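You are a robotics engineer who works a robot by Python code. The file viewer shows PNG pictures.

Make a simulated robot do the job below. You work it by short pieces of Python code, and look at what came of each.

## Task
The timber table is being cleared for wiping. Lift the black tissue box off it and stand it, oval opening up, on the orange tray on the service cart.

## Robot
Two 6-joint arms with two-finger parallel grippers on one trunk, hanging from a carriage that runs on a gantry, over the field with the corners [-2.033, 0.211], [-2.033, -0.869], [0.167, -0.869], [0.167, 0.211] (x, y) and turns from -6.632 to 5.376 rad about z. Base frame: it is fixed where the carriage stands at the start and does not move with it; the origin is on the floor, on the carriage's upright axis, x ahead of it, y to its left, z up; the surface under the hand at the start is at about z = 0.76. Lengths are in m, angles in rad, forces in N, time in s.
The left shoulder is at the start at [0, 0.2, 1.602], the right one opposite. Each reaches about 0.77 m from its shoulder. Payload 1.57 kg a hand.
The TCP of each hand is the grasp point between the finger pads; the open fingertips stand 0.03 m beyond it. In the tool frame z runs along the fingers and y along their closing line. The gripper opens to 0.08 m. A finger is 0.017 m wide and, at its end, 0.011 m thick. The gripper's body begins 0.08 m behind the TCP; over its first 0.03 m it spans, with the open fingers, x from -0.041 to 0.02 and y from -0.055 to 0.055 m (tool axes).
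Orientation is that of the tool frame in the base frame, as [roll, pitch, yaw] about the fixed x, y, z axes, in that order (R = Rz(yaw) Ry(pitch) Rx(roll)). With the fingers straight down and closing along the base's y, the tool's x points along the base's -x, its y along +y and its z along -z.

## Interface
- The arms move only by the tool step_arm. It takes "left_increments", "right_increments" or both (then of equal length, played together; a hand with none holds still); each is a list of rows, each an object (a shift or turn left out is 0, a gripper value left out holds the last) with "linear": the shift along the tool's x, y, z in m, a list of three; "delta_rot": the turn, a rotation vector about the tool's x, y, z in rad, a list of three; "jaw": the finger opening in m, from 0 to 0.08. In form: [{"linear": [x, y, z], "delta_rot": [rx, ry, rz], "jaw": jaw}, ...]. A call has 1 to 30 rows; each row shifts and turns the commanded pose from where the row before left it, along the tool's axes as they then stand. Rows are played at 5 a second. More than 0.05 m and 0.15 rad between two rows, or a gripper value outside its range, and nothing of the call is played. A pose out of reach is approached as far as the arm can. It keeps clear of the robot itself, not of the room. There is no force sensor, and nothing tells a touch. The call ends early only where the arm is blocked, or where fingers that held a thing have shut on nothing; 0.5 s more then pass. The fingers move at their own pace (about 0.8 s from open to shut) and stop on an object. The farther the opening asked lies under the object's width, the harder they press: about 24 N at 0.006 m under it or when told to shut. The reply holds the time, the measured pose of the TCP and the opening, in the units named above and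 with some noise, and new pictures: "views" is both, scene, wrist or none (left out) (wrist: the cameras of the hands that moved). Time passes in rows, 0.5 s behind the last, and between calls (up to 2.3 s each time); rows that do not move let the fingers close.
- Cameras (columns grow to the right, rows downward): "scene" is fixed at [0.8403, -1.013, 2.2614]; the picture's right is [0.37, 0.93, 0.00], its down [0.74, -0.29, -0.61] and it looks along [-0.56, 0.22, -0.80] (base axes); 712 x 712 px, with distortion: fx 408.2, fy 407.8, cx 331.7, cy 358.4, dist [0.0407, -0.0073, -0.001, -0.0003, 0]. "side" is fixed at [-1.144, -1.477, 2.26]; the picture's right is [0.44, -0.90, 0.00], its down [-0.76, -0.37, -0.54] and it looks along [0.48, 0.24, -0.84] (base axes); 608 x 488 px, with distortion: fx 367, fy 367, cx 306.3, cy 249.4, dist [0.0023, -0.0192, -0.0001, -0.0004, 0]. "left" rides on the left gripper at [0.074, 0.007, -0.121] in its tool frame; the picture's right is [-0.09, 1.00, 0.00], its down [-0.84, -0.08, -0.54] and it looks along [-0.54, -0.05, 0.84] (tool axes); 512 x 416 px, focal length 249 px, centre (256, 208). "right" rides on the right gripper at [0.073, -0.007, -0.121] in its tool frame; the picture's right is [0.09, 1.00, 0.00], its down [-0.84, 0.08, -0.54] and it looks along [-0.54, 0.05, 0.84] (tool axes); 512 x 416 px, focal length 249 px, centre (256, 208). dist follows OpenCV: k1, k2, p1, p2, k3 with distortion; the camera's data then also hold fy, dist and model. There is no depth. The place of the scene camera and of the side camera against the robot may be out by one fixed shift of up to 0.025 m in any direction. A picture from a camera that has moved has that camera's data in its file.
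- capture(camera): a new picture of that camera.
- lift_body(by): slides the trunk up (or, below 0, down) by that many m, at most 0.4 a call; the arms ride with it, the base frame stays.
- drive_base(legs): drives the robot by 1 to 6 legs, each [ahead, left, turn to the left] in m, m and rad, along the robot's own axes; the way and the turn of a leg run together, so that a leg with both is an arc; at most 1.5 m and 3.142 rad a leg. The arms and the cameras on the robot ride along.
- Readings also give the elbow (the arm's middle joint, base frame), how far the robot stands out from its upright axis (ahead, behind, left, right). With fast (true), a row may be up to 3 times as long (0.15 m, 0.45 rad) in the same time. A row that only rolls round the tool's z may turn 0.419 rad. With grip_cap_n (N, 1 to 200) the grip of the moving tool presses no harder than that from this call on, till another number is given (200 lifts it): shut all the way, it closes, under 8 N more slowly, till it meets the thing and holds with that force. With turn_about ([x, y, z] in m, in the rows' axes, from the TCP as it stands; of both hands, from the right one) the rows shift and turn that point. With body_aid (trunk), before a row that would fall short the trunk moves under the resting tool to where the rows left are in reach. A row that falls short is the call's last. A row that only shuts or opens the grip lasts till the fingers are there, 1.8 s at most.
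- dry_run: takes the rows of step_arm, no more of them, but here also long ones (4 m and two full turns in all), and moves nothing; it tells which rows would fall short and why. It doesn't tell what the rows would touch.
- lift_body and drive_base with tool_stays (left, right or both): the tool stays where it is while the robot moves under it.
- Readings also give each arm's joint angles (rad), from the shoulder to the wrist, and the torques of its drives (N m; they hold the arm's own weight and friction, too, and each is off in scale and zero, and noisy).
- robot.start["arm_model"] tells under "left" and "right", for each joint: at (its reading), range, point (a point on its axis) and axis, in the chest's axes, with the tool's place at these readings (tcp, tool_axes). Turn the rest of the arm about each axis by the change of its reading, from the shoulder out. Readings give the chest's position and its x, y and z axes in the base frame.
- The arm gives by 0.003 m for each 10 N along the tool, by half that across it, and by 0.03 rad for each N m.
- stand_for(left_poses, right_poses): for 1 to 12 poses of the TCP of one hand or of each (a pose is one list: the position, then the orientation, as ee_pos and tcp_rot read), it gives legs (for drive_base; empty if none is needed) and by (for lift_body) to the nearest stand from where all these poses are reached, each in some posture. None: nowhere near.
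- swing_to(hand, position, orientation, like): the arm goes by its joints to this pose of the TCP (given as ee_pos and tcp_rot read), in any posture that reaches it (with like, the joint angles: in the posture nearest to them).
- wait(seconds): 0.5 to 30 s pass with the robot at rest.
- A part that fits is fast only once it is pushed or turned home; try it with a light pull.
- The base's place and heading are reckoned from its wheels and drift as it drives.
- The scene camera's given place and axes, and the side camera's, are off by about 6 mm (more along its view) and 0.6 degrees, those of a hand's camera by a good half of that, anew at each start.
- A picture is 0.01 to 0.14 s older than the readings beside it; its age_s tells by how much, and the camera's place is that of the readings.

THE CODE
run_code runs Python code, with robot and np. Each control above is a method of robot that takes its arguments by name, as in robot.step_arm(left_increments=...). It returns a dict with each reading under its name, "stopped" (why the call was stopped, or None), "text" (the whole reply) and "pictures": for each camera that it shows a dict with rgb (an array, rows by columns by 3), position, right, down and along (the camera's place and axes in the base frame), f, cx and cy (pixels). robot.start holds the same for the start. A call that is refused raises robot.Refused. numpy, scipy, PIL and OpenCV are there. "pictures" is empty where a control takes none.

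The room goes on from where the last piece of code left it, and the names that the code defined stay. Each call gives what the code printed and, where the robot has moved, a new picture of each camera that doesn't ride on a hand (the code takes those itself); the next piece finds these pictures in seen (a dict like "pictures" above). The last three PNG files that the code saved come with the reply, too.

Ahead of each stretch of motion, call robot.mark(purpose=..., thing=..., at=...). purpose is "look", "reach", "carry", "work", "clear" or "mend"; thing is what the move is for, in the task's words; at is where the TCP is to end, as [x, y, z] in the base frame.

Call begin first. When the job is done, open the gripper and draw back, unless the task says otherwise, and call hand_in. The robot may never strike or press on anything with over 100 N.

Request:
begin()

```text
The code runs in /workdir/runs/start0.
time_s: 0.0
left_ee_pos: [0.3374, 0.0154, 0.9985]
left_tcp_rot: [3.14, 0.0, 3.141]
left_grip_width: 0.0801
left_joint angles: [-0.501, 0.777, 0.0, 0.04, 0.0, -0.819, 0.501]
left_joint torques: [-0.06, 11.23, 0.72, 1.67, -0.1, -0.12, -0.14]
left_elbow: [0.2074, 0.0861, 1.4095]
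right_ee_pos: [0.2837, -0.1805, 0.9318]
right_tcp_rot: [3.141, 0.002, 3.141]
right_grip_width: 0.0801
right_joint angles: [-0.068, 0.262, 0.0, 0.7, 0.0, -0.96, 0.068]
right_joint torques: [-1.25, 5.8, 0.58, 3.24, 0.02, 0.03, 0.07]
right_elbow: [0.1108, -0.1932, 1.3184]
trunk travel left (down, up): [-0.602, 0.034]
robot x, y, heading: [-0.001, -0.0027, 0.001]
stands out: [0.388, 0.094, 0.285, 0.267]
chest position: [-0.0005, 0.0001, 1.6013]
chest axes: [[1.0, 0.0, 0.0], [0.0, 1.0, 0.0], [0.0, 0.0, 1.0]]
at 0 s; pictures: scene, side
```

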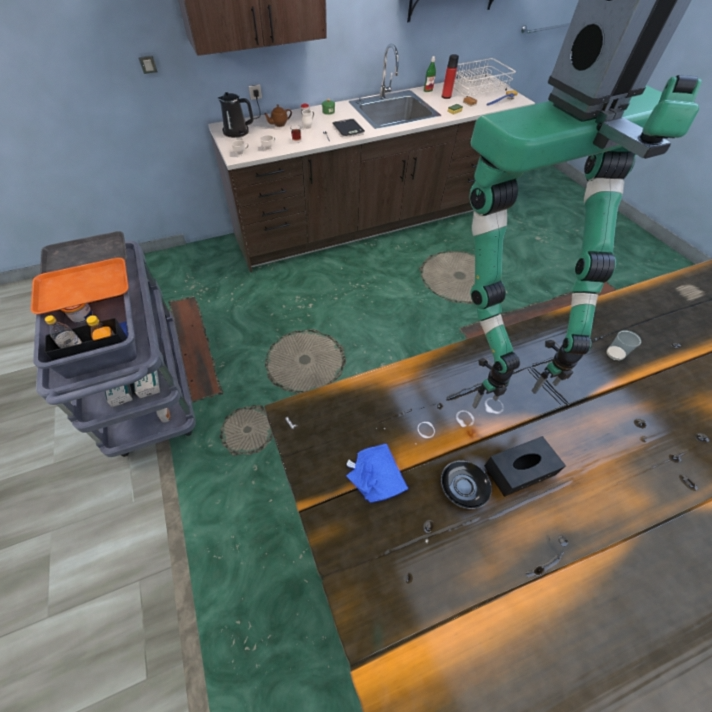

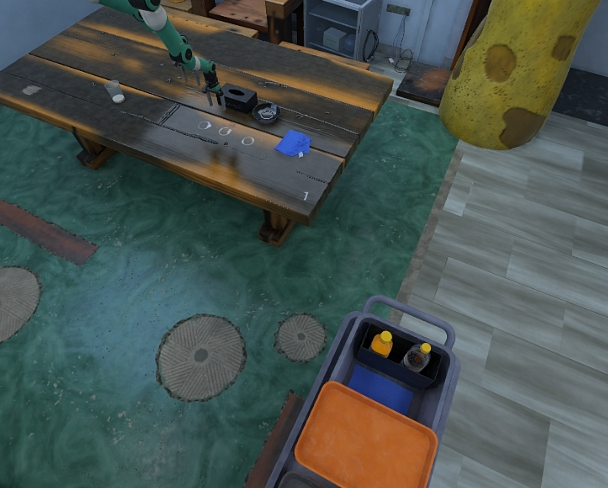

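```python
from PIL import Image
import cv2
print(robot.start.keys())
P=robot.start['pictures']
for k,v in P.items(): print(k,{a:b for a,b in v.items() if a!='rgb'})
print(robot.start['arm_model'])
def crop(p,box,s,name):
    im=Image.fromarray(p['rgb']).crop(box); im=im.resize((im.width*s,im.height*s),Image.BICUBIC); im.save(name)
crop(P['scene'],(430,400,590,530),6,'a.png')
crop(P['side'],(190,60,310,150),8,'b.png')
l=robot.capture(camera='left'); r=robot.capture(camera='right')
print(l['text'])
Image.fromarray(np.hstack([l['pictures']['left']['rgb'],r['pictures']['right']['rgb']])).save('c.png')
```

```text
dict_keys(['stopped', 'text', 'time_s', 'left_ee_pos', 'left_tcp_rot', 'left_grip_width', 'left_joint angles', 'left_joint torques', 'left_elbow', 'right_ee_pos', 'right_tcp_rot', 'right_grip_width', 'right_joint angles', 'right_joint torques', 'right_elbow', 'trunk travel left (down, up)', 'robot x, y, heading', 'stands out', 'chest position', 'chest axes', 'pictures', 'arm_model'])
scene {'position': array([ 0.8403, -1.013 ,  2.2614]), 'right': array([0.3682, 0.9297, 0.    ]), 'down': array([ 0.74  , -0.2931, -0.6054]), 'along': array([-0.5629,  0.2229, -0.7959]), 'f': 408.2, 'cx': 331.7, 'cy': 358.4, 'fy': 407.8, 'dist': array([ 0.0407, -0.0073, -0.001 , -0.0003,  0.    ]), 'model': 'radial', 'age_s': 0.028}
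right {'position': array([ 0.2099, -0.1872,  1.0522]), 'right': array([-9.260e-02,  9.957e-01, -9.000e-04]), 'down': array([0.8361, 0.0783, 0.5429]), 'along': array([ 0.5406,  0.0495, -0.8398]), 'f': 248.6, 'cx': 256.0, 'cy': 208.0, 'age_s': 0.054}
left {'position': array([0.2638, 0.022 , 1.1205]), 'right': array([0.0914, 0.9959, 0.0011]), 'down': array([ 0.8392, -0.0776,  0.5383]), 'along': array([ 0.5362, -0.0483, -0.8427]), 'f': 248.6, 'cx': 256.0, 'cy': 208.0, 'age_s': 0.021}
side {'position': array([-1.144, -1.477,  2.26 ]), 'right': array([ 0.441 , -0.8975,  0.    ]), 'down': array([-0.7563, -0.3716, -0.5385]), 'along': array([ 0.4833,  0.2374, -0.8427]), 'f': 367.0, 'cx': 306.3, 'cy': 249.4, 'fy': 367.0, 'dist': array([ 0.0023, -0.0192, -0.0001, -0.0004,  0.    ]), 'model': 'radial', 'age_s': 0.021}
{'left': {'at': [-0.50056, 0.77597, 0.0, 0.03997, 0.0, -0.81873, 0.50056], 'range': [[-1.8675, 1.8675], [-1.15192, 2.16421], [0.0, 0.0], [0.03491, 2.56563], [-2.86234, 2.86234], [-0.95993, 2.00713], [-3.00197, 3.00197]], 'point': [[0.0, 0.1996, 0.0952], [0.0, 0.1996, 0.0], [0.0558, 0.169, -0.0648], [0.2071, 0.0863, -0.1927], [0.235, 0.071, -0.2686], [0.3372, 0.0151, -0.3782], [0.337, 0.0152, -0.4482]], 'axis': [[0.0, 0.0, 1.0], [-0.48, -0.8773, 0.0], [0.0, 0.0, 0.0], [-0.48, -0.8773, 0.0], [-0.639, 0.3496, 0.6851], [-0.48, -0.8773, 0.0], [0.0024, -0.0013, 1.0]], 'slides': [False, False, False, False, False, False, False], 'tcp': [0.3367, 0.0154, -0.6032], 'tool_axes': [[-1.0, 0.0, 0.0024], [0.0, 1.0, 0.0013], [-0.0024, 0.0013, -1.0]]}, 'right': {'at': [-0.06737, 0.26145, 0.0, 0.69988, 0.0, -0.95993, 0.06737], 'range': [[-1.8675, 1.8675], [-1.15192, 2.16421], [0.0, 0.0], [0.03491, 2.56563], [-2.86234, 2.86234], [-0.95993, 2.00713], [-3.00197, 3.00197]], 'point': [[0.0,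 -0.1996, 0.0952], [0.0, -0.1996, 0.0], [0.0234, -0.198, -0.0878], [0.1103, -0.1921, -0.284], [0.1528, -0.1893, -0.3544], [0.2836, -0.1805, -0.4459], [0.2837, -0.1805, -0.5159]], 'axis': [[0.0, 0.0, -1.0], [0.0672, -0.9977, 0.0], [0.0, 0.0, 0.0], [0.0672, -0.9977, 0.0], [0.8181, 0.0551, -0.5725], [0.0673, -0.9977, 0.0], [0.0013, 0.0, -1.0]], 'slides': [False, False, False, False, False, False, False], 'tcp': [0.2839, -0.1804, -0.6709], 'tool_axes': [[-1.0, 0.0001, -0.0013], [0.0001, 1.0, 0.0], [0.0013, 0.0, -1.0]]}}
taken
at 0 s; pictures: a.png, b.png, c.png
```

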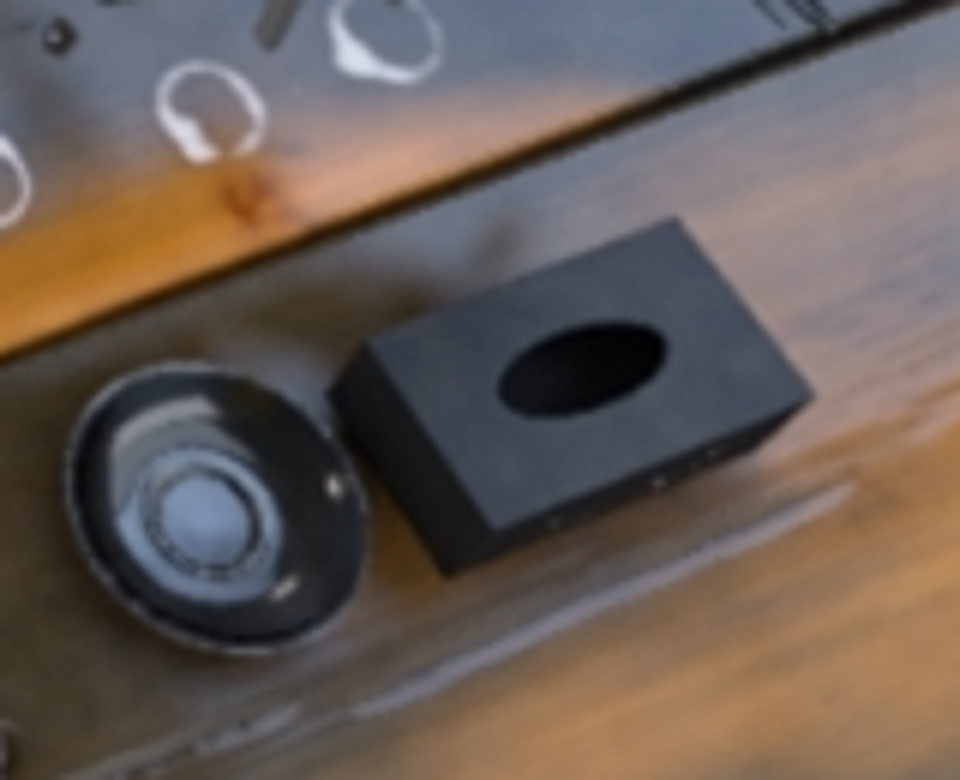

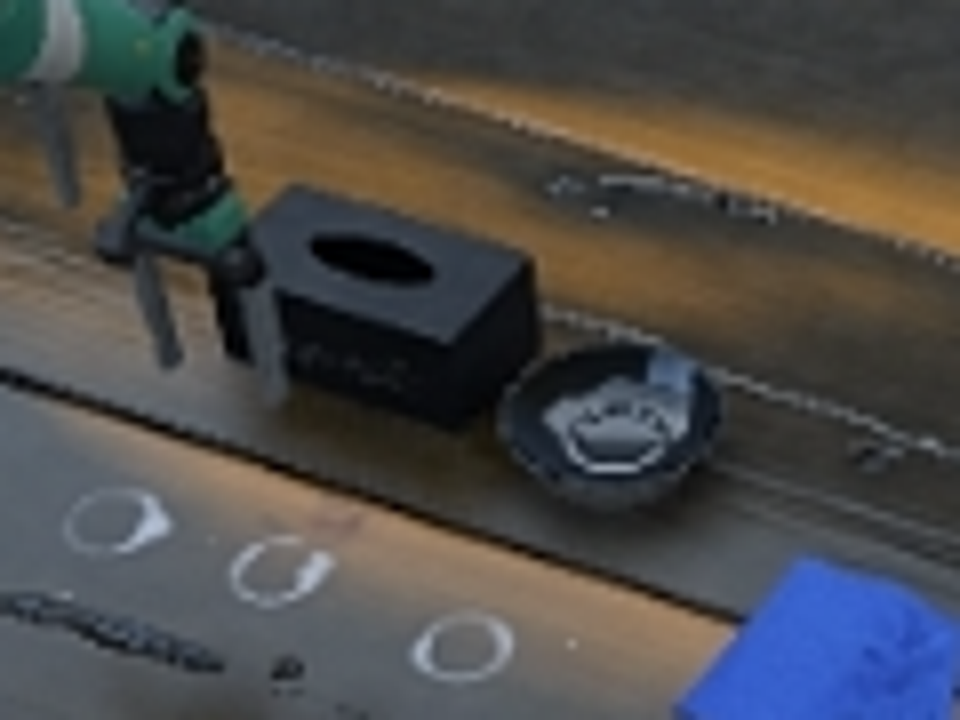

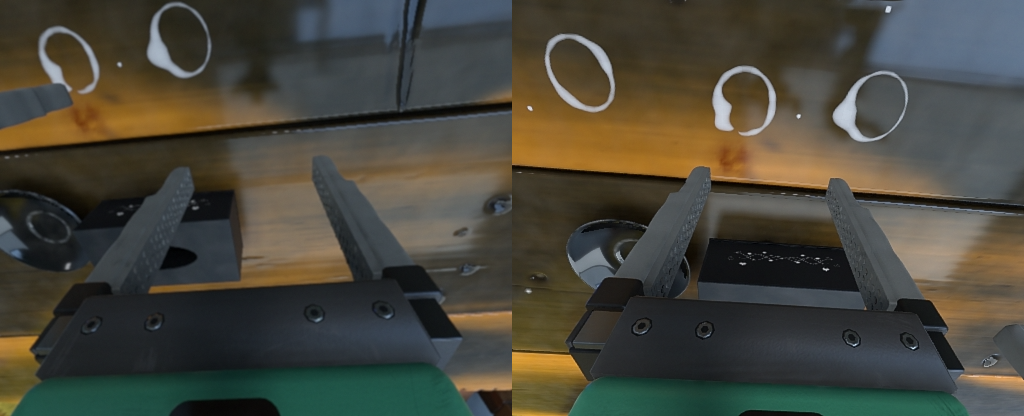

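```python
from scipy.spatial.transform import Rotation as Rot
def ray(p,uv):
    K=np.array([[p['f'],0,p['cx']],[0,p.get('fy',p['f']),p['cy']],[0,0,1]])
    d=np.array(p.get('dist',np.zeros(5)),float)
    x,y=cv2.undistortPoints(np.array([[uv]],float),K,d)[0,0]
    v=x*np.array(p['right'])+y*np.array(p['down'])+np.array(p['along'])
    return np.array(p['position']),v/np.linalg.norm(v)
def onz(p,uv,z):
    o,v=ray(p,uv); return o+v*(z-o[2])/v[2]
def tri(*obs):
    A=np.zeros((3,3));b=np.zeros(3);R=[]
    for p,uv in obs:
        o,v=ray(p,uv);M=np.eye(3)-np.outer(v,v);A+=M;b+=M@o;R.append((M,o))
    x=np.linalg.solve(A,b); return x,[round(float(np.linalg.norm(M@(x-o))),4) for M,o in R]
def proj(p,X):
    X=np.atleast_2d(X)-p['position']
    c=np.stack([X@p['right'],X@p['down'],X@p['along']],1)
    K=np.array([[p['f'],0,p['cx']],[0,p.get('fy',p['f']),p['cy']],[0,0,1]])
    return cv2.projectPoints(c,np.zeros(3),np.zeros(3),K,np.array(p.get('dist',np.zeros(5)),float))[0][:,0]
np.set_printoptions(precision=4,suppress=True)
S,D=P['scene'],P['side']
Lp=l['pictures']['left'];Rp=r['pictures']['right']
sa=lambda x,y:(430+(x+.5)/6-.5,400+(y+.5)/6-.5)
sb=lambda x,y:(190+(x+.5)/8-.5,60+(y+.5)/8-.5)
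for n,a,b in [('near right top',(368,342),(450,343)),('far right top',(494,531),(532,257)),('far left top',(816,396),(295,183)),('near right bottom',(328,393),(462,430)),('oval c',(583,368),(372,257))]:
    print(n,tri((S,sa(*a)),(D,sb(*b))))
for z in (0.83,0.84,0.85):
    print(z,[onz(S,sa(*a),z) for a in [(368,342),(494,531),(816,396),(676,215),(498,390),(668,345)]])
print('rings',tri((S,sa(210,111)),(D,sb(278,571))),tri((S,sa(210,111)),(Rp,(745-512,101))),tri((Lp,(119,65)),(Rp,(799-512,116))))
crop(S,(15,215,205,465),4,'a.png')
crop(D,(270,280,480,488),5,'b.png')
im=np.vstack([Lp['rgb'][130:330,0:400],Rp['rgb'][130:330,30:430]])
Image.fromarray(im).resize((1200,1200),Image.BICUBIC).save('c.png')
```

```text
near right top (array([ 0.4766, -0.2519,  0.84  ]), [0.0123, 0.0123])
far right top (array([ 0.6002, -0.2526,  0.8388]), [0.0123, 0.0123])
far left top (array([ 0.6017, -0.0276,  0.8402]), [0.0142, 0.0142])
near right bottom (array([ 0.4755, -0.2516,  0.7605]), [0.0115, 0.0115])
oval c (array([ 0.538 , -0.1442,  0.8446]), [0.0118, 0.0118])
0.83 [array([ 0.4701, -0.2327,  0.83  ]), array([ 0.5954, -0.2341,  0.83  ]), array([ 0.596 , -0.0032,  0.83  ]), array([ 0.468 , -0.0013,  0.83  ]), array([ 0.5245, -0.178 ,  0.83  ]), array([ 0.5376, -0.0638,  0.83  ])]
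0.84 [array([ 0.4727, -0.2382,  0.84  ]), array([ 0.5971, -0.2395,  0.84  ]), array([ 0.5978, -0.0103,  0.84  ]), array([ 0.4706, -0.0084,  0.84  ]), array([ 0.5267, -0.1839,  0.84  ]), array([ 0.5398, -0.0705,  0.84  ])]
0.85 [array([ 0.4752, -0.2436,  0.85  ]), array([ 0.5988, -0.2449,  0.85  ]), array([ 0.5995, -0.0173,  0.85  ]), array([ 0.4732, -0.0155,  0.85  ]), array([ 0.5289, -0.1897,  0.85  ]), array([ 0.5419, -0.0771,  0.85  ])]
rings (array([ 0.2737, -0.2073,  0.7562]), [0.0125, 0.0125]) (array([ 0.2664, -0.2028,  0.7637]), [0.0075, 0.0075]) (array([ 0.2671, -0.1472,  0.7695]), [0.0025, 0.0025])
at 0 s; pictures: a.png, b.png, c.png
```

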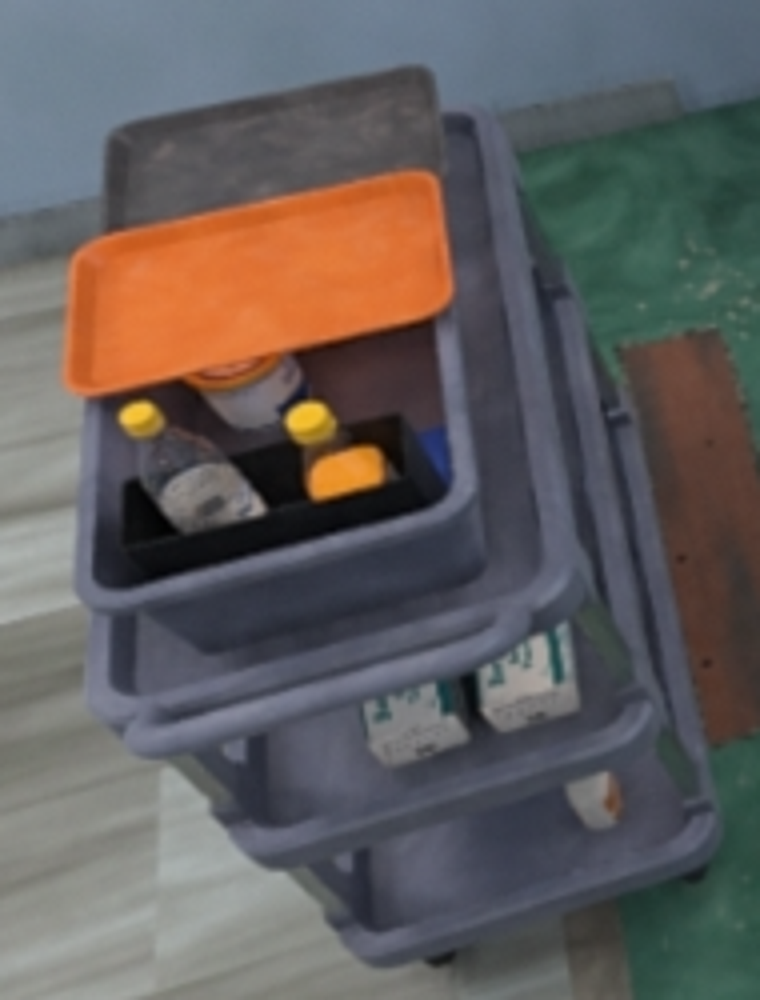

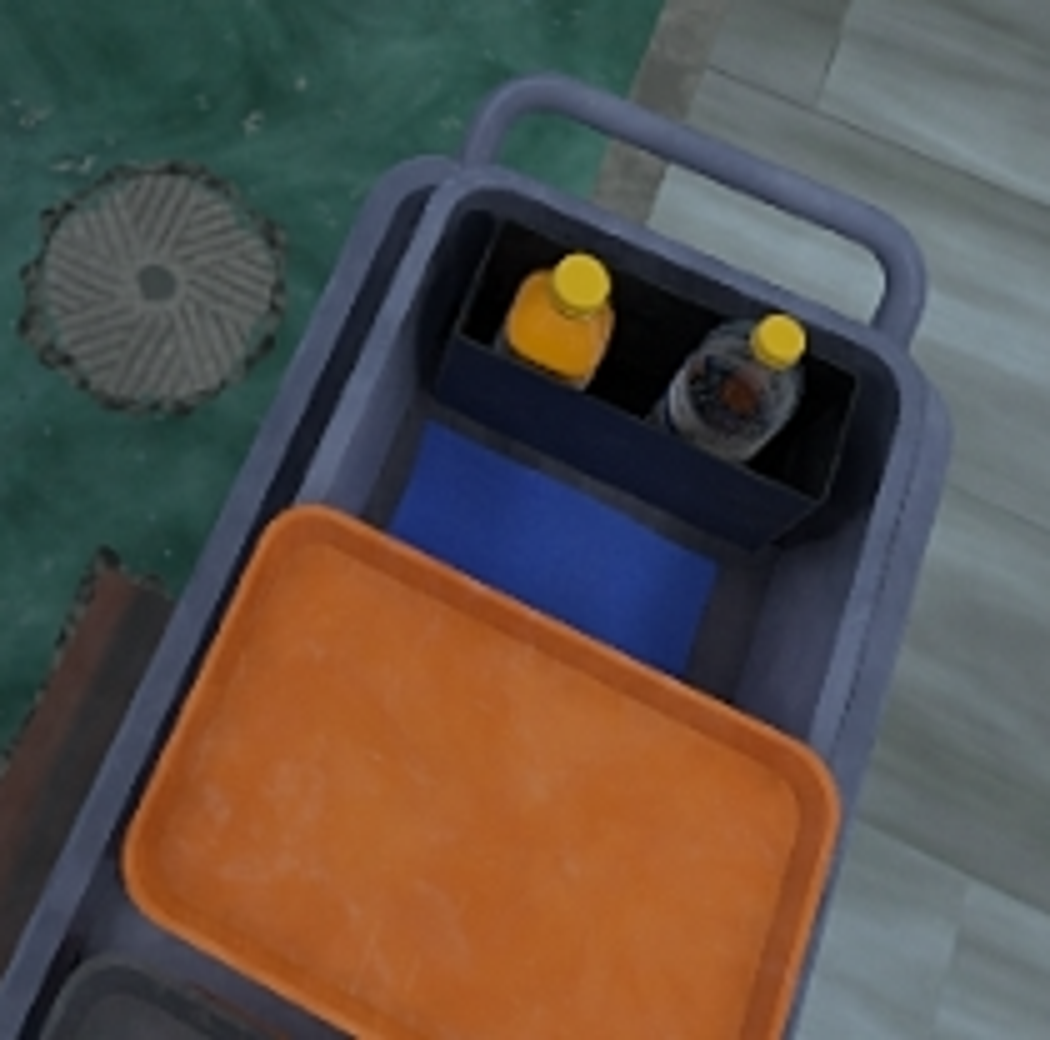

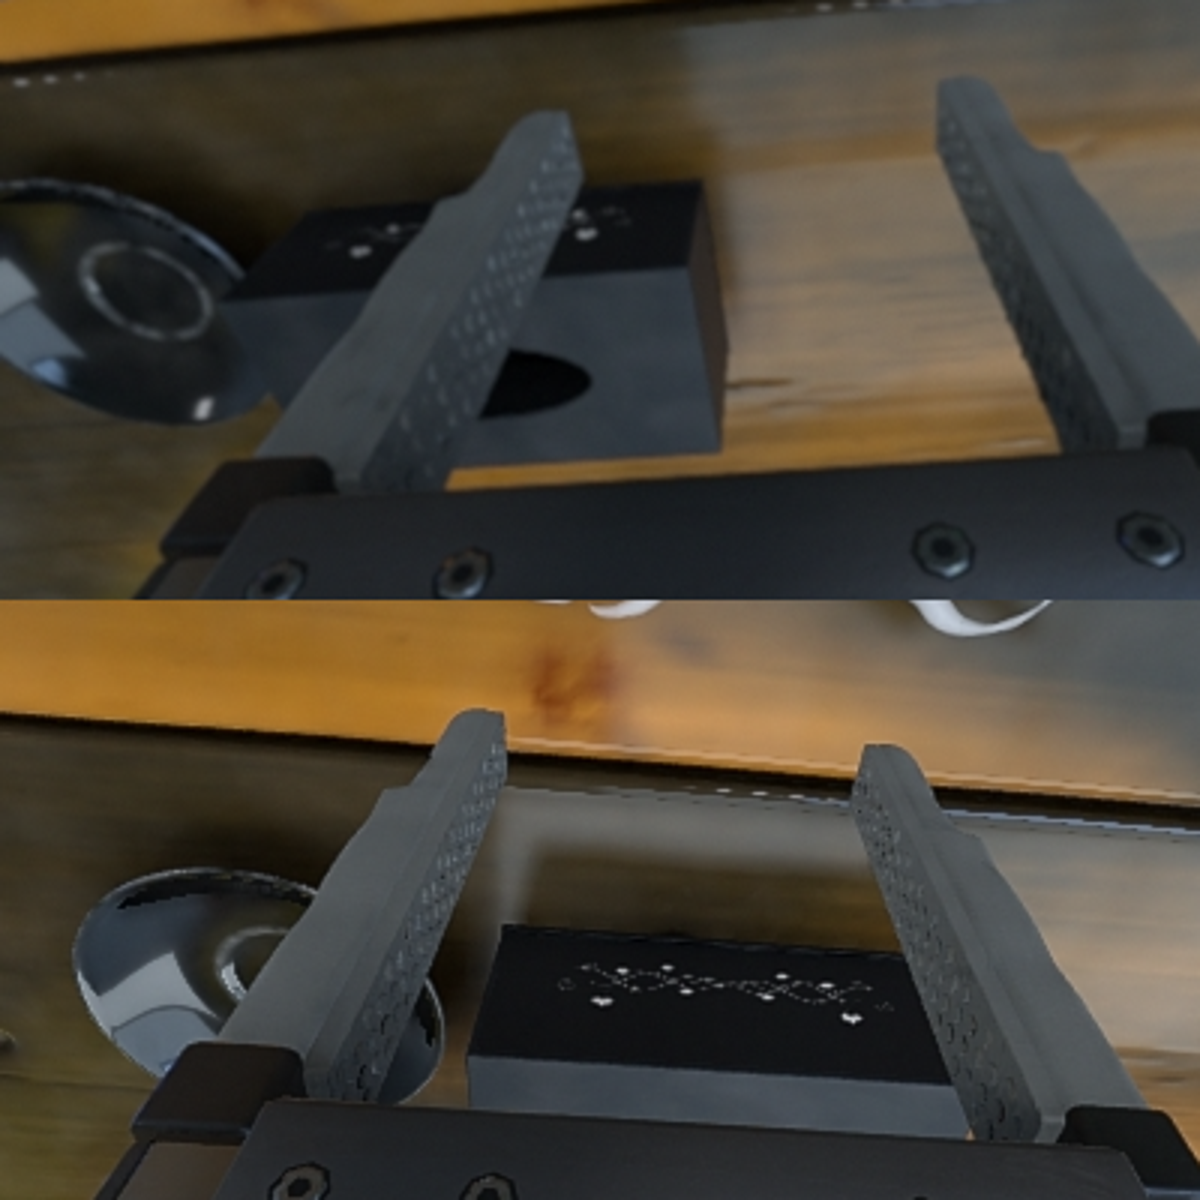

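```python
from scipy.optimize import least_squares
ta=lambda x,y:(15+(x+.5)/4-.5,215+(y+.5)/4-.5)
tb=lambda x,y:(270+(x+.5)/5-.5,280+(y+.5)/5-.5)
cl=lambda x,y:((x+.5)/3-.5,130+(y+.5)/3-.5)
cr=lambda x,y:(30+(x+.5)/3-.5,130+(y-600+.5)/3-.5)
print('cap1',tri((S,ta(311,416)),(D,tb(582,279))))
print('cap2',tri((S,ta(140,414)),(D,tb(780,338))))
print('box nrb',tri((Lp,cl(309,212)),(Rp,cr(503,925))))
print('box nrt',tri((Lp,cl(219,301)),(Rp,cr(467,1055))))
print('heart R',tri((Lp,cl(360,251)),(Rp,cr(602,1001))))
print('heart L',tri((Lp,cl(586,234)),(Rp,cr(852,1018))))
print('left cam top', [onz(Lp,cl(*a),0.84) for a in [(219,301),(689,266),(720,451),(592,380),(515,349),(495,417)]])
print('left cam bot', [onz(Lp,cl(*a),0.76) for a in [(309,212),(701,180)]])
print('right cam', onz(Rp,cr(503,925),.76),onz(Rp,cr(467,1055),.84),onz(Rp,cr(905,954),.76),onz(Rp,cr(945,1085),.84))
crop(S,(200,230,520,530),4,'a.png')
crop(D,(120,110,360,420),4,'b.png')
```

```text
cap1 (array([-0.6202, -1.522 ,  0.988 ]), [0.014, 0.014])
cap2 (array([-0.6229, -1.6544,  1.0419]), [0.0126, 0.0126])
box nrb (array([ 0.4523, -0.2511,  0.7668]), [0.0018, 0.0018])
box nrt (array([ 0.4506, -0.249 ,  0.8492]), [0.0016, 0.0016])
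heart R (array([ 0.4506, -0.1983,  0.8151]), [0.0016, 0.0016])
heart L (array([ 0.4524, -0.0856,  0.8132]), [0.0018, 0.0018])
left cam top [array([ 0.4552, -0.2563,  0.84  ]), array([ 0.4557, -0.0321,  0.84  ]), array([ 0.5796, -0.0336,  0.84  ]), array([ 0.5213, -0.0919,  0.84  ]), array([ 0.4973, -0.1252,  0.84  ]), array([ 0.5426, -0.1487,  0.84  ])]
left cam bot [array([ 0.4541, -0.2547,  0.76  ]), array([ 0.4542, -0.0325,  0.76  ])]
right cam [ 0.4603 -0.2536  0.76  ] [ 0.464  -0.2529  0.84  ] [ 0.4604 -0.0461  0.76  ] [ 0.4639 -0.0483  0.84  ]
at 0 s; pictures: a.png, b.png
```

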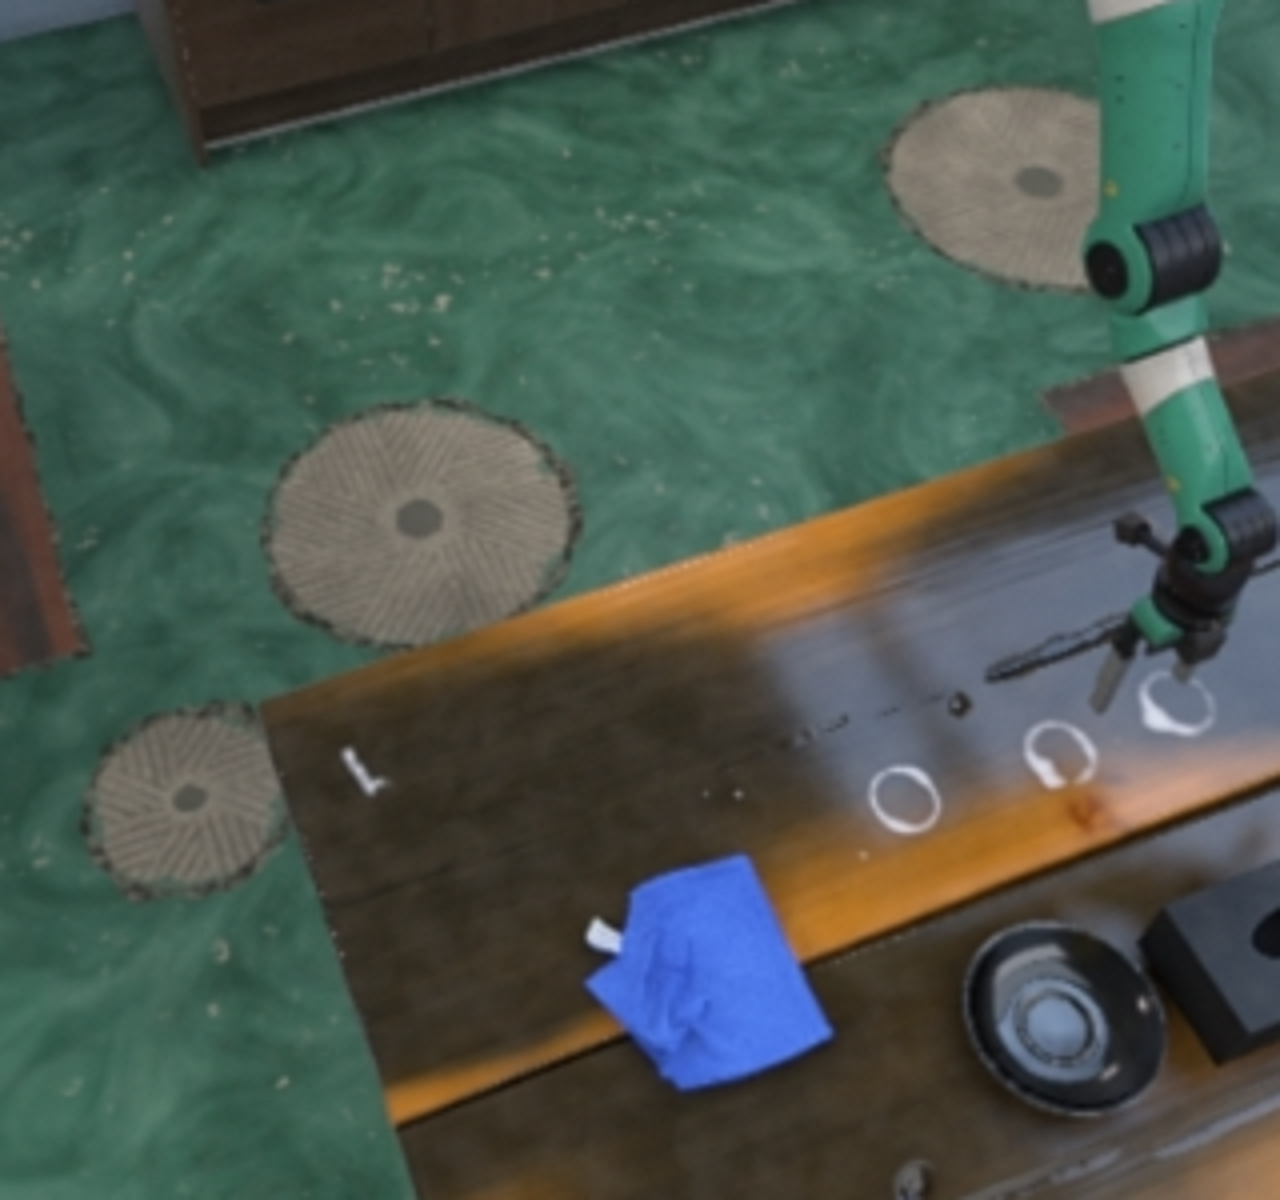

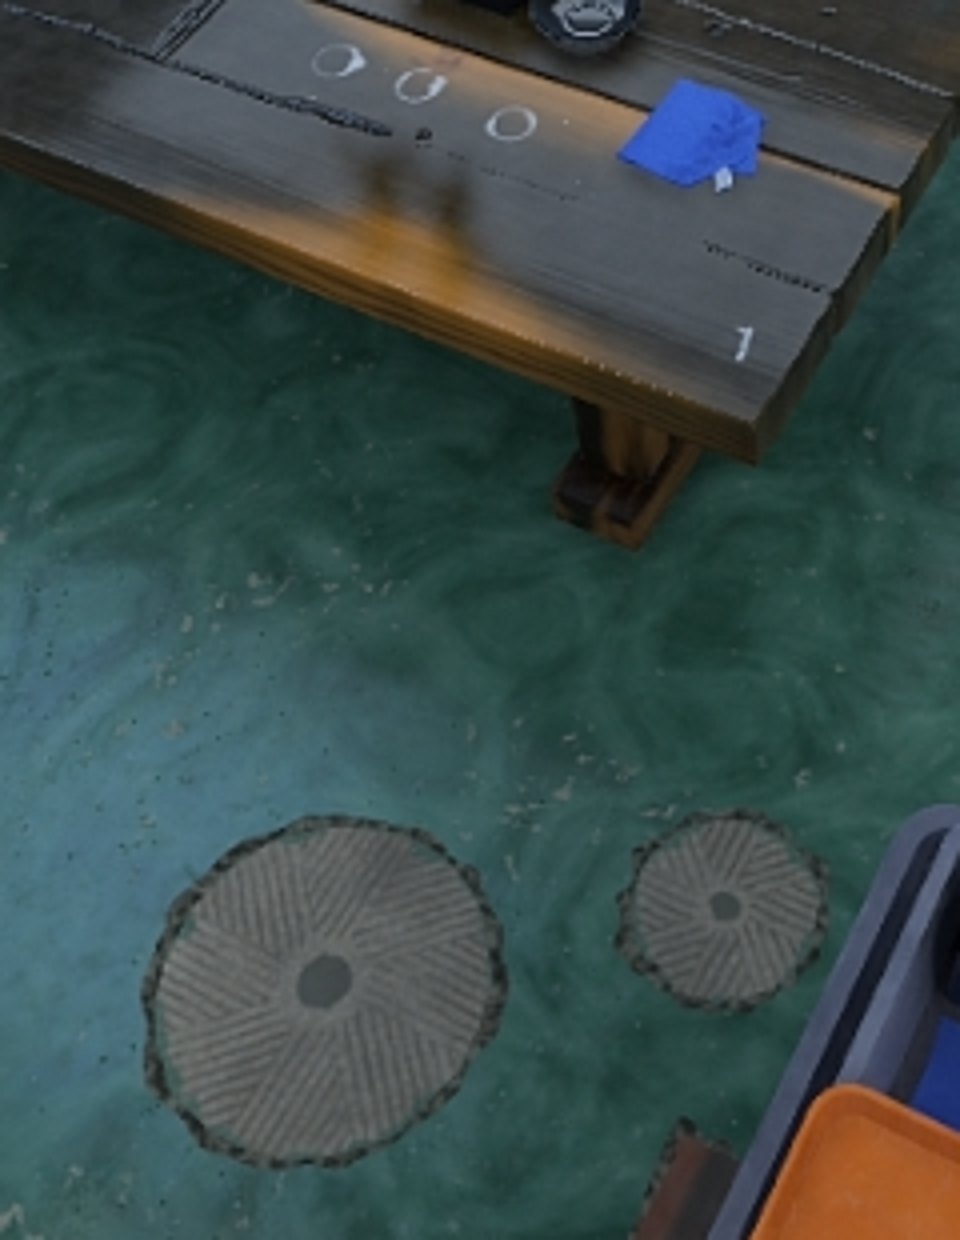

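```python
ua=lambda x,y:(200+(x+.5)/4-.5,230+(y+.5)/4-.5)
ub=lambda x,y:(120+(x+.5)/4-.5,110+(y+.5)/4-.5)
cams={'S':S,'D':D,'L':Lp,'R':Rp}
obs={
'nrt':{'S':sa(368,342),'D':sb(450,343),'L':cl(219,301),'R':cr(467,1055)},
'frt':{'S':sa(494,531),'D':sb(532,257)},
'flt':{'S':sa(816,396),'D':sb(295,183),'L':cl(720,451)},
'nlt':{'S':sa(676,215),'L':cl(689,266)},
'nrb':{'S':sa(328,393),'D':sb(462,430),'L':cl(309,212),'R':cr(503,925)},
'hr':{'L':cl(360,251),'R':cr(602,1001)},
'hl':{'L':cl(586,234),'R':cr(852,1018)},
'oval':{'S':sa(583,368),'D':sb(372,257)},
'ring1':{'S':ua(905,799),'D':sb(463,647),'R':(67.5,72)},
'ring2':{'S':sa(210,111),'D':sb(278,571),'R':(233,101)},
'ring3':{'S':ua(1177,704),'D':sb(115,521),'R':(362,106),'L':(180,40)},
'dot1':{'L':(119,65),'R':(287,116)},
'dot2':{'S':ua(863,855),'D':sb(571,643),'R':(18,108)},
'cap1':{'S':ta(311,416),'D':tb(582,279)},
'cap2':{'S':ta(140,414),'D':tb(780,338)},
'm1':{'S':ua(419,518),'D':ub(325,980)},
'm2':{'S':ua(189,798),'D':ub(725,906)},
'tc':{'S':ua(260,706),'D':ub(753,423)},
'one':{'S':ua(346,749),'D':ub(739,360)},
'tag':{'S':ua(602,935),'D':ub(724,179)},
'cloth':{'S':ua(746,854),'D':ub(616,155)},
'cloth2':{'S':ua(833,1035),'D':ub(681,78)},
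'ftipR':{'S':ua(1098,711),'D':sb(275,402)},
'ftipL':{'S':ua(1181,681),'D':sb(171,366)},
}
known={'ftipR':([0.2837,-0.1805-0.045,0.9018],0.004),'ftipL':([0.2837,-0.1805+0.045,0.9018],0.004)}
def adj(p,d):
    q=dict(p);Rm=Rot.from_rotvec(d[3:]).as_matrix();q['position']=p['position']+d[:3]
    for k in('right','down','along'):q[k]=Rm@p[k]
    return q
names=list(obs)
X0=np.array([tri(*[(cams[c],uv) for c,uv in obs[n].items()])[0] for n in names])
def res(x):
    d=x[:24].reshape(4,6);X=x[25:].reshape(-1,3);zt=x[24];C={c:adj(cams[c],d[i]) for i,c in enumerate('SDLR')};out=[]
    for i,n in enumerate(names):
        for c,uv in obs[n].items(): out+=list((proj(C[c],X[i])[0]-uv)/(1.5 if n.startswith('ring') and c in 'LR' else 0.5))
        if n in known: out+=list((X[i]-known[n][0])/known[n][1])
        if n in('m1','m2'): out.append((X[i][2]-0.002)/0.004)
        if n in('nrb','ring1','ring2','ring3','dot1','dot2','one','tc'): out.append((X[i][2]-zt)/0.002)
    out.append((zt-.76)/.005)
    for i in range(2): out+=list(d[i,:3]/0.013)+list(d[i,3:]/0.007)
    for i in (2,3): out+=list(d[i,:3]/0.003)+list(d[i,3:]/0.004)
    return np.array(out)
sol=least_squares(res,np.r_[np.zeros(24),.76,X0.ravel()],loss='soft_l1')
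d=sol.x[:24].reshape(4,6);print(d,sol.x[24],sol.cost)
XX=dict(zip(names,sol.x[25:].reshape(-1,3)))
for n in names:print(n,XX[n])
S2,D2=adj(S,d[0]),adj(D,d[1])
# tray outline
def outline(p,box):
    h=cv2.cvtColor(cv2.resize(p['rgb'],None,fx=4,fy=4,interpolation=cv2.INTER_CUBIC),cv2.COLOR_RGB2LAB)
    m=((h[...,1]>143)&(h[...,2]>148)).astype(np.uint8);mm=np.zeros_like(m);x0,y0,x1,y1=[4*b for b in box];mm[y0:y1,x0:x1]=m[y0:y1,x0:x1]
    c=max(cv2.findContours(mm,cv2.RETR_EXTERNAL,cv2.CHAIN_APPROX_NONE)[0],key=cv2.contourArea)[:,0]
    return (c+.5)/4-.5
oS=outline(S,(20,245,140,320));oD=outline(D,(280,370,450,488))
oS=oS[~((oS[:,0]>59)&(oS[:,0]<88)&(oS[:,1]>295))];oD=oD[oD[:,1]<486]
for z in (0.94,0.96,0.98,1.0,1.02,1.04):
    a=np.array([onz(S2,u,z)[:2] for u in oS[::4]],np.float32);b=np.array([onz(D2,u,z)[:2] for u in oD[::4]],np.float32)
    print(z,np.hstack(cv2.minAreaRect(a)),np.hstack(cv2.minAreaRect(b)))
```

```text
[[-0.0047  0.0012 -0.0108 -0.0052  0.005   0.0062]
 [-0.0025  0.0068 -0.0043  0.0034  0.0011  0.0022]
 [ 0.0027  0.002   0.0025 -0.001  -0.0022  0.    ]
 [-0.0032 -0.0022  0.0022 -0.0013  0.0009 -0.0002]] 0.7599938266851585 13.26770734571652
nrt [ 0.4595 -0.2552  0.8426]
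frt [ 0.5833 -0.2553  0.8411]
flt [ 0.5832 -0.0318  0.8429]
nlt [ 0.4578 -0.03    0.8447]
nrb [ 0.4589 -0.2557  0.7601]
hr [ 0.4581 -0.202   0.8085]
hl [ 0.4587 -0.0855  0.8081]
oval [ 0.5209 -0.1483  0.8468]
ring1 [ 0.2462 -0.3841  0.7599]
ring2 [ 0.2582 -0.2113  0.7597]
ring3 [ 0.2503 -0.0669  0.7599]
dot1 [ 0.2682 -0.1492  0.7616]
dot2 [ 0.2881 -0.4513  0.7591]
cap1 [-0.624  -1.5218  0.9911]
cap2 [-0.6257 -1.6536  1.0442]
m1 [-0.835  -0.5817  0.0026]
m2 [-0.4563 -1.0825  0.0013]
tc [-0.0991 -0.9613  0.7598]
one [-0.0152 -0.894   0.7602]
tag [ 0.2716 -0.7276  0.7698]
cloth [ 0.2463 -0.5637  0.7703]
cloth2 [ 0.4369 -0.5693  0.7709]
ftipR [ 0.2839 -0.2263  0.8979]
ftipL [ 0.2845 -0.1353  0.8988]
0.94 [-0.9362 -1.5851  0.4063  0.2886 89.8848] [-0.9723 -1.5906  0.2759  0.4039  0.0049]
0.96 [-0.9092 -1.5763  0.4001  0.2842 89.8848] [-0.9749 -1.5888  0.2717  0.3978  0.0049]
0.98 [-0.8822 -1.5676  0.3939  0.2798 89.8848] [-0.9776 -1.587   0.2675  0.3916  0.0048]
1.0 [-0.8551 -1.5588  0.3877  0.2754 89.8848] [-0.9802 -1.5851  0.2633  0.3855  0.0048]
1.02 [-0.8281 -1.5501  0.3815  0.271  89.8848] [-0.9829 -1.5833  0.2591  0.3794  0.0048]
1.04 [-0.8011 -1.5414  0.3753  0.2666 89.8848] [-0.9855 -1.5815  0.2549  0.3732  0.0048]
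at 0 s; pictures: none, as the robot has not moved
```

```python
AM=robot.start['arm_model']['right']
def fk(q,M=AM):
    T=np.eye(4)
    for i in range(7):
        a=np.array(M['axis'][i]);n=np.linalg.norm(a)
        if n==0: continue
        Rm=Rot.from_rotvec(a/n*(q[i]-M['at'][i])).as_matrix();p=np.array(M['point'][i])
        E=np.eye(4);E[:3,:3]=Rm;E[:3,3]=p-Rm@p;T=T@E
    return T[:3,:3]@M['tcp']+T[:3,3],T[:3,:3]@np.array(M['tool_axes']).T
idx=[0,1,3,4,5,6];lo=np.array(AM['range'])[idx,0];hi=np.array(AM['range'])[idx,1]
def ik(p,Rm,base,zc,q0):
    B=Rot.from_euler('z',base[2]).as_matrix();pl=B.T@(np.array(p)-[base[0],base[1],zc]);Rl=B.T@Rm
    def f(x):
        q=np.zeros(7);q[idx]=x;a,b=fk(q);return np.r_[a-pl,0.3*Rot.from_matrix(b@Rl.T).as_rotvec()]
    s=least_squares(f,np.clip(q0,lo+1e-4,hi-1e-4),bounds=(lo,hi));return s.x,round(float(np.linalg.norm(s.fun)),4)
def Rg(t,yaw=0): return Rot.from_euler('z',yaw).as_matrix()@np.array([[0,np.cos(t),-np.sin(t)],[1,0,0],[0,-np.sin(t),-np.cos(t)]]).T
print('glass',tri((S2,(616,353)),(D2,(118,99))),tri((S2,(628,339)),(D2,(112,85))))
print('bowl',tri((S2,sa(217,508)),(D2,sb(612,416))))
t=np.radians(30)
for base in [(0.15,0.15,0),(0.15,0.15,0.3),(0.15,0.1,0.45),(0.15,0.18,0.45),(0.15,0.1,0.6)]:
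  for zc in (1.44,1.47,1.49,1.51):
    print(base,zc,*ik([0.477,-0.146,0.836],Rg(t),base,zc,[0.3,0.2,0.8,0.5,-0.8,0.8]),*ik([0.477,-0.12,0.885],Rg(t),base,zc,[0.3,0.2,0.8,0.5,-0.8,0.8]))
for zc in (1.48,1.5,1.52,1.55,1.6):
  for z in (0.97,1.0,1.05,1.1):
    print(zc,z,*ik([-1.013,-1.59,z],Rg(t),(-1.013,-0.86,0),zc,[1.57,0.6,0.8,0,-0.8,0]))
```

```text
glass (array([0.2174, 0.5969, 0.7617]), [0.0031, 0.0031]) (array([0.2184, 0.5898, 0.8645]), [0.0027, 0.0027])
bowl (array([ 0.5021, -0.37  ,  0.7853]), [0.0009, 0.0009])
(0.15, 0.15, 0) 1.44 [-0.0557  0.6639  0.0349 -0.7125 -0.8914  2.1434] 0.0132 [-0.117   0.7158  0.0349 -0.6663 -0.9599  2.1419] 0.048
(0.15, 0.15, 0) 1.47 [-0.0468  0.5291  0.2506 -0.6726 -0.9203  2.0704] 0.0048 [-0.1352  0.6917  0.0349 -0.6705 -0.9599  2.1722] 0.0245
(0.15, 0.15, 0) 1.49 [-0.0393  0.5035  0.2506 -0.6837 -0.8755  2.0833] 0.0191 [-0.1333  0.6654  0.0349 -0.6835 -0.9217  2.1914] 0.0112
(0.15, 0.15, 0) 1.51 [-0.0313  0.4794  0.2506 -0.6946 -0.8329  2.0951] 0.0338 [-0.1281  0.5737  0.1829 -0.6585 -0.9447  2.144 ] 0.0
(0.15, 0.15, 0.3) 1.44 [ 0.2444  0.5804  0.0349 -0.7643 -0.8801  2.2197] 0.0439 [ 0.3479 -0.0132  1.1414 -0.5877 -0.9599  1.7706] 0.1027
(0.15, 0.15, 0.3) 1.47 [ 0.2728  0.3378  0.4752 -0.6735 -0.9599  2.0373] 0.0227 [ 0.147   0.6091  0.0349 -0.7068 -0.9599  2.2512] 0.0559
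(0.15, 0.15, 0.3) 1.49 [ 0.2741  0.2912  0.5391 -0.659  -0.9599  2.019 ] 0.0049 [ 0.1511  0.5822  0.0349 -0.7235 -0.916   2.2719] 0.0419
(0.15, 0.15, 0.3) 1.51 [ 0.2774  0.3984  0.2506 -0.7521 -0.8098  2.1658] 0.0061 [ 0.1594  0.5548  0.0349 -0.7432 -0.8667  2.2916] 0.0274
(0.15, 0.1, 0.45) 1.44 [ 0.2236  0.544   0.0349 -0.7112 -0.9381  2.3496] 0.0543 [ 0.4119 -0.1733  1.3188 -0.5489 -0.9599  1.8195] 0.1175
(0.15, 0.1, 0.45) 1.47 [ 0.2373  0.5042  0.0349 -0.7414 -0.8629  2.3777] 0.032 [ 0.1487  0.5615  0.0349 -0.6669 -0.9599  2.3772] 0.0664
(0.15, 0.1, 0.45) 1.49 [ 0.2551  0.3135  0.4046 -0.6584 -0.9599  2.2208] 0.0184 [ 0.1335  0.5489  0.0349 -0.6657 -0.9599  2.3957] 0.0505
(0.15, 0.1, 0.45) 1.51 [ 0.2598  0.2605  0.4826 -0.6431 -0.9599  2.1956] 0.0007 [ 0.1356  0.5258  0.0349 -0.6784 -0.9222  2.413 ] 0.0358
(0.15, 0.18, 0.45) 1.44 [ 0.6723  0.005   1.0786 -0.6072 -0.9599  1.6506] 0.044 [ 0.6791 -0.18    1.408  -0.5507 -0.9599  1.5477] 0.0859
(0.15, 0.18, 0.45) 1.47 [ 0.6205  0.0958  0.8882 -0.6376 -0.9599  1.7605] 0.0204 [ 0.6227 -0.0724  1.1955 -0.5889 -0.9599  1.665 ] 0.067
(0.15, 0.18, 0.45) 1.49 [ 0.5939  0.1308  0.8064 -0.6478 -0.9599  1.8123] 0.0033 [ 0.5796  0.0133  1.027  -0.6169 -0.9599  1.757 ] 0.0527
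(0.15, 0.18, 0.45) 1.51 [ 0.5897  0.2362  0.5305 -0.7323 -0.8337  1.9533] 0.0 [ 0.5354  0.0995  0.8554 -0.6425 -0.9599  1.8513] 0.0365
(0.15, 0.1, 0.6) 1.44 [ 0.6257 -0.1142  1.1468 -0.5954 -0.9599  1.84  ] 0.0686 [ 0.6565 -0.3136  1.505  -0.525  -0.9599  1.7033] 0.109
(0.15, 0.1, 0.6) 1.47 [ 0.5156  0.0938  0.7526 -0.6499 -0.9599  2.0566] 0.0449 [ 0.5772 -0.184   1.2613 -0.5654 -0.9599  1.8462] 0.0918
(0.15, 0.1, 0.6) 1.49 [ 0.4768  0.1484  0.6385 -0.6573 -0.9599  2.124 ] 0.0264 [ 0.4928 -0.0205  0.9612 -0.609  -0.9599  2.0081] 0.0779
(0.15, 0.1, 0.6) 1.51 [ 0.4608  0.1485  0.623  -0.6513 -0.9599  2.142 ] 0.0076 [ 0.3028  0.4789  0.0349 -0.7145 -0.9007  2.4447] 0.0483
1.48 0.97 [ 1.5709  0.5825  0.783   0.0003 -0.8418 -0.0004] 0.0
1.48 1.0 [ 1.5709  0.5569  0.9353  0.0003 -0.9599 -0.0003] 0.0069
1.48 1.05 [ 1.5709  0.6078  0.9275  0.0003 -0.9599 -0.0004] 0.0428
1.48 1.1 [ 1.571   0.9967  0.4051  0.0004 -0.9599 -0.0005] 0.0761
1.5 0.97 [ 1.5709  0.6482  0.5634  0.0003 -0.688  -0.0004] 0.0
1.5 1.0 [ 1.5709  0.5637  0.8622  0.0003 -0.9022 -0.0003] 0.0
1.5 1.05 [ 1.5709  0.5847  0.9342  0.0003 -0.9599 -0.0004] 0.0286
1.5 1.1 [ 1.5709  0.6621  0.8892  0.0003 -0.9599 -0.0004] 0.0635
1.52 0.97 [ 1.5709  0.7547  0.2506  0.0003 -0.4768 -0.0005] 0.006
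1.52 1.0 [ 1.5709  0.6087  0.688   0.0003 -0.773  -0.0004] 0.0
1.52 1.05 [ 1.5709  0.5655  0.9357  0.0003 -0.9599 -0.0003] 0.0142
1.52 1.1 [ 1.5709  0.622   0.9206  0.0003 -0.9599 -0.0004] 0.0497
1.55 0.97 [ 1.5709  0.7098  0.2506  0.0003 -0.4195 -0.0004] 0.0255
1.55 1.0 [ 1.5709  0.7547  0.2506  0.0003 -0.4768 -0.0005] 0.006
1.55 1.05 [ 1.5709  0.5637  0.8622  0.0003 -0.9022 -0.0003] 0.0
1.55 1.1 [ 1.5709  0.5847  0.9342  0.0003 -0.9599 -0.0004] 0.0286
1.6 0.97 [ 1.5709  0.6446  0.2506  0.0002 -0.3417 -0.0003] 0.0603
1.6 1.0 [ 1.5709  0.6824  0.2506  0.0002 -0.3859 -0.0004] 0.0391
1.6 1.05 [ 1.5709  0.7547  0.2506  0.0003 -0.4768 -0.0005] 0.006
1.6 1.1 [ 1.5709  0.5637  0.8622  0.0003 -0.9022 -0.0003] 0.0
at 0 s; pictures: none, as the robot has not moved
```

```python
for tdeg in (30,35):
  t=np.radians(tdeg)
  for bx in (0.1,0.155):
    for by in (0.14,0.2):
      for th in (0,0.2,0.35,0.5,0.7):
        ok=[];qq=None
        for zc in np.arange(1.38,1.58,0.005):
            q,e=ik([0.477,-0.146,0.836],Rg(t),(bx,by,th),zc,[0.3+th,0.1,0.9,-0.6,-0.8,1.8])
            if e<0.0006: ok.append(round(zc,3))
        print(tdeg,bx,by,th,(ok[0],ok[-1],round(ok[-1]-ok[0],3)) if ok else None)
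t=np.radians(30)
e=list(Rot.from_matrix(Rg(t)).as_euler('xyz'))
print(robot.stand_for(right_poses=[[0.477,-0.146,0.836]+e,[0.477,-0.125,0.875]+e])['text'])
print(robot.stand_for(right_poses=[[-1.013,-1.59,0.97]+e,[-1.013,-1.59,1.01]+e])['text'])
```

```text
30 0.1 0.14 0 (np.float64(1.415), np.float64(1.415), np.float64(0.0))
30 0.1 0.14 0.2 (np.float64(1.455), np.float64(1.455), np.float64(0.0))
30 0.1 0.14 0.35 (np.float64(1.475), np.float64(1.475), np.float64(0.0))
30 0.1 0.14 0.5 (np.float64(1.49), np.float64(1.495), np.float64(0.005))
30 0.1 0.14 0.7 (np.float64(1.5), np.float64(1.51), np.float64(0.01))
30 0.1 0.2 0 (np.float64(1.415), np.float64(1.42), np.float64(0.005))
30 0.1 0.2 0.2 None
30 0.1 0.2 0.35 (np.float64(1.47), np.float64(1.475), np.float64(0.005))
30 0.1 0.2 0.5 (np.float64(1.475), np.float64(1.49), np.float64(0.015))
30 0.1 0.2 0.7 (np.float64(1.475), np.float64(1.505), np.float64(0.03))
30 0.155 0.14 0 None
30 0.155 0.14 0.2 (np.float64(1.49), np.float64(1.49), np.float64(0.0))
30 0.155 0.14 0.35 (np.float64(1.505), np.float64(1.51), np.float64(0.005))
30 0.155 0.14 0.5 (np.float64(1.51), np.float64(1.52), np.float64(0.01))
30 0.155 0.14 0.7 (np.float64(1.505), np.float64(1.535), np.float64(0.03))
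30 0.155 0.2 0 (np.float64(1.465), np.float64(1.465), np.float64(0.0))
30 0.155 0.2 0.2 (np.float64(1.48), np.float64(1.49), np.float64(0.01))
30 0.155 0.2 0.35 (np.float64(1.49), np.float64(1.505), np.float64(0.015))
30 0.155 0.2 0.5 (np.float64(1.49), np.float64(1.52), np.float64(0.03))
30 0.155 0.2 0.7 (np.float64(1.475), np.float64(1.53), np.float64(0.055))
35 0.1 0.14 0 None
35 0.1 0.14 0.2 (np.float64(1.44), np.float64(1.44), np.float64(0.0))
35 0.1 0.14 0.35 (np.float64(1.465), np.float64(1.465), np.float64(0.0))
35 0.1 0.14 0.5 None
35 0.1 0.14 0.7 (np.float64(1.495), np.float64(1.5), np.float64(0.005))
35 0.1 0.2 0 (np.float64(1.405), np.float64(1.405), np.float64(0.0))
35 0.1 0.2 0.2 (np.float64(1.445), np.float64(1.445), np.float64(0.0))
35 0.1 0.2 0.35 (np.float64(1.465), np.float64(1.465), np.float64(0.0))
35 0.1 0.2 0.5 (np.float64(1.475), np.float64(1.48), np.float64(0.005))
35 0.1 0.2 0.7 (np.float64(1.475), np.float64(1.495), np.float64(0.02))
35 0.155 0.14 0 (np.float64(1.45), np.float64(1.45), np.float64(0.0))
35 0.155 0.14 0.2 None
35 0.155 0.14 0.35 None
35 0.155 0.14 0.5 (np.float64(1.51), np.float64(1.51), np.float64(0.0))
35 0.155 0.14 0.7 (np.float64(1.51), np.float64(1.525), np.float64(0.015))
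35 0.155 0.2 0 (np.float64(1.455), np.float64(1.455), np.float64(0.0))
35 0.155 0.2 0.2 (np.float64(1.48), np.float64(1.48), np.float64(0.0))
35 0.155 0.2 0.35 (np.float64(1.485), np.float64(1.495), np.float64(0.01))
35 0.155 0.2 0.5 (np.float64(1.49), np.float64(1.51), np.float64(0.02))
35 0.155 0.2 0.7 (np.float64(1.475), np.float64(1.52), np.float64(0.045))
legs: [[0.1668, 0.15, 0.0]]
by: -0.3
legs: None
by: None
at 0 s; pictures: scene, side
```

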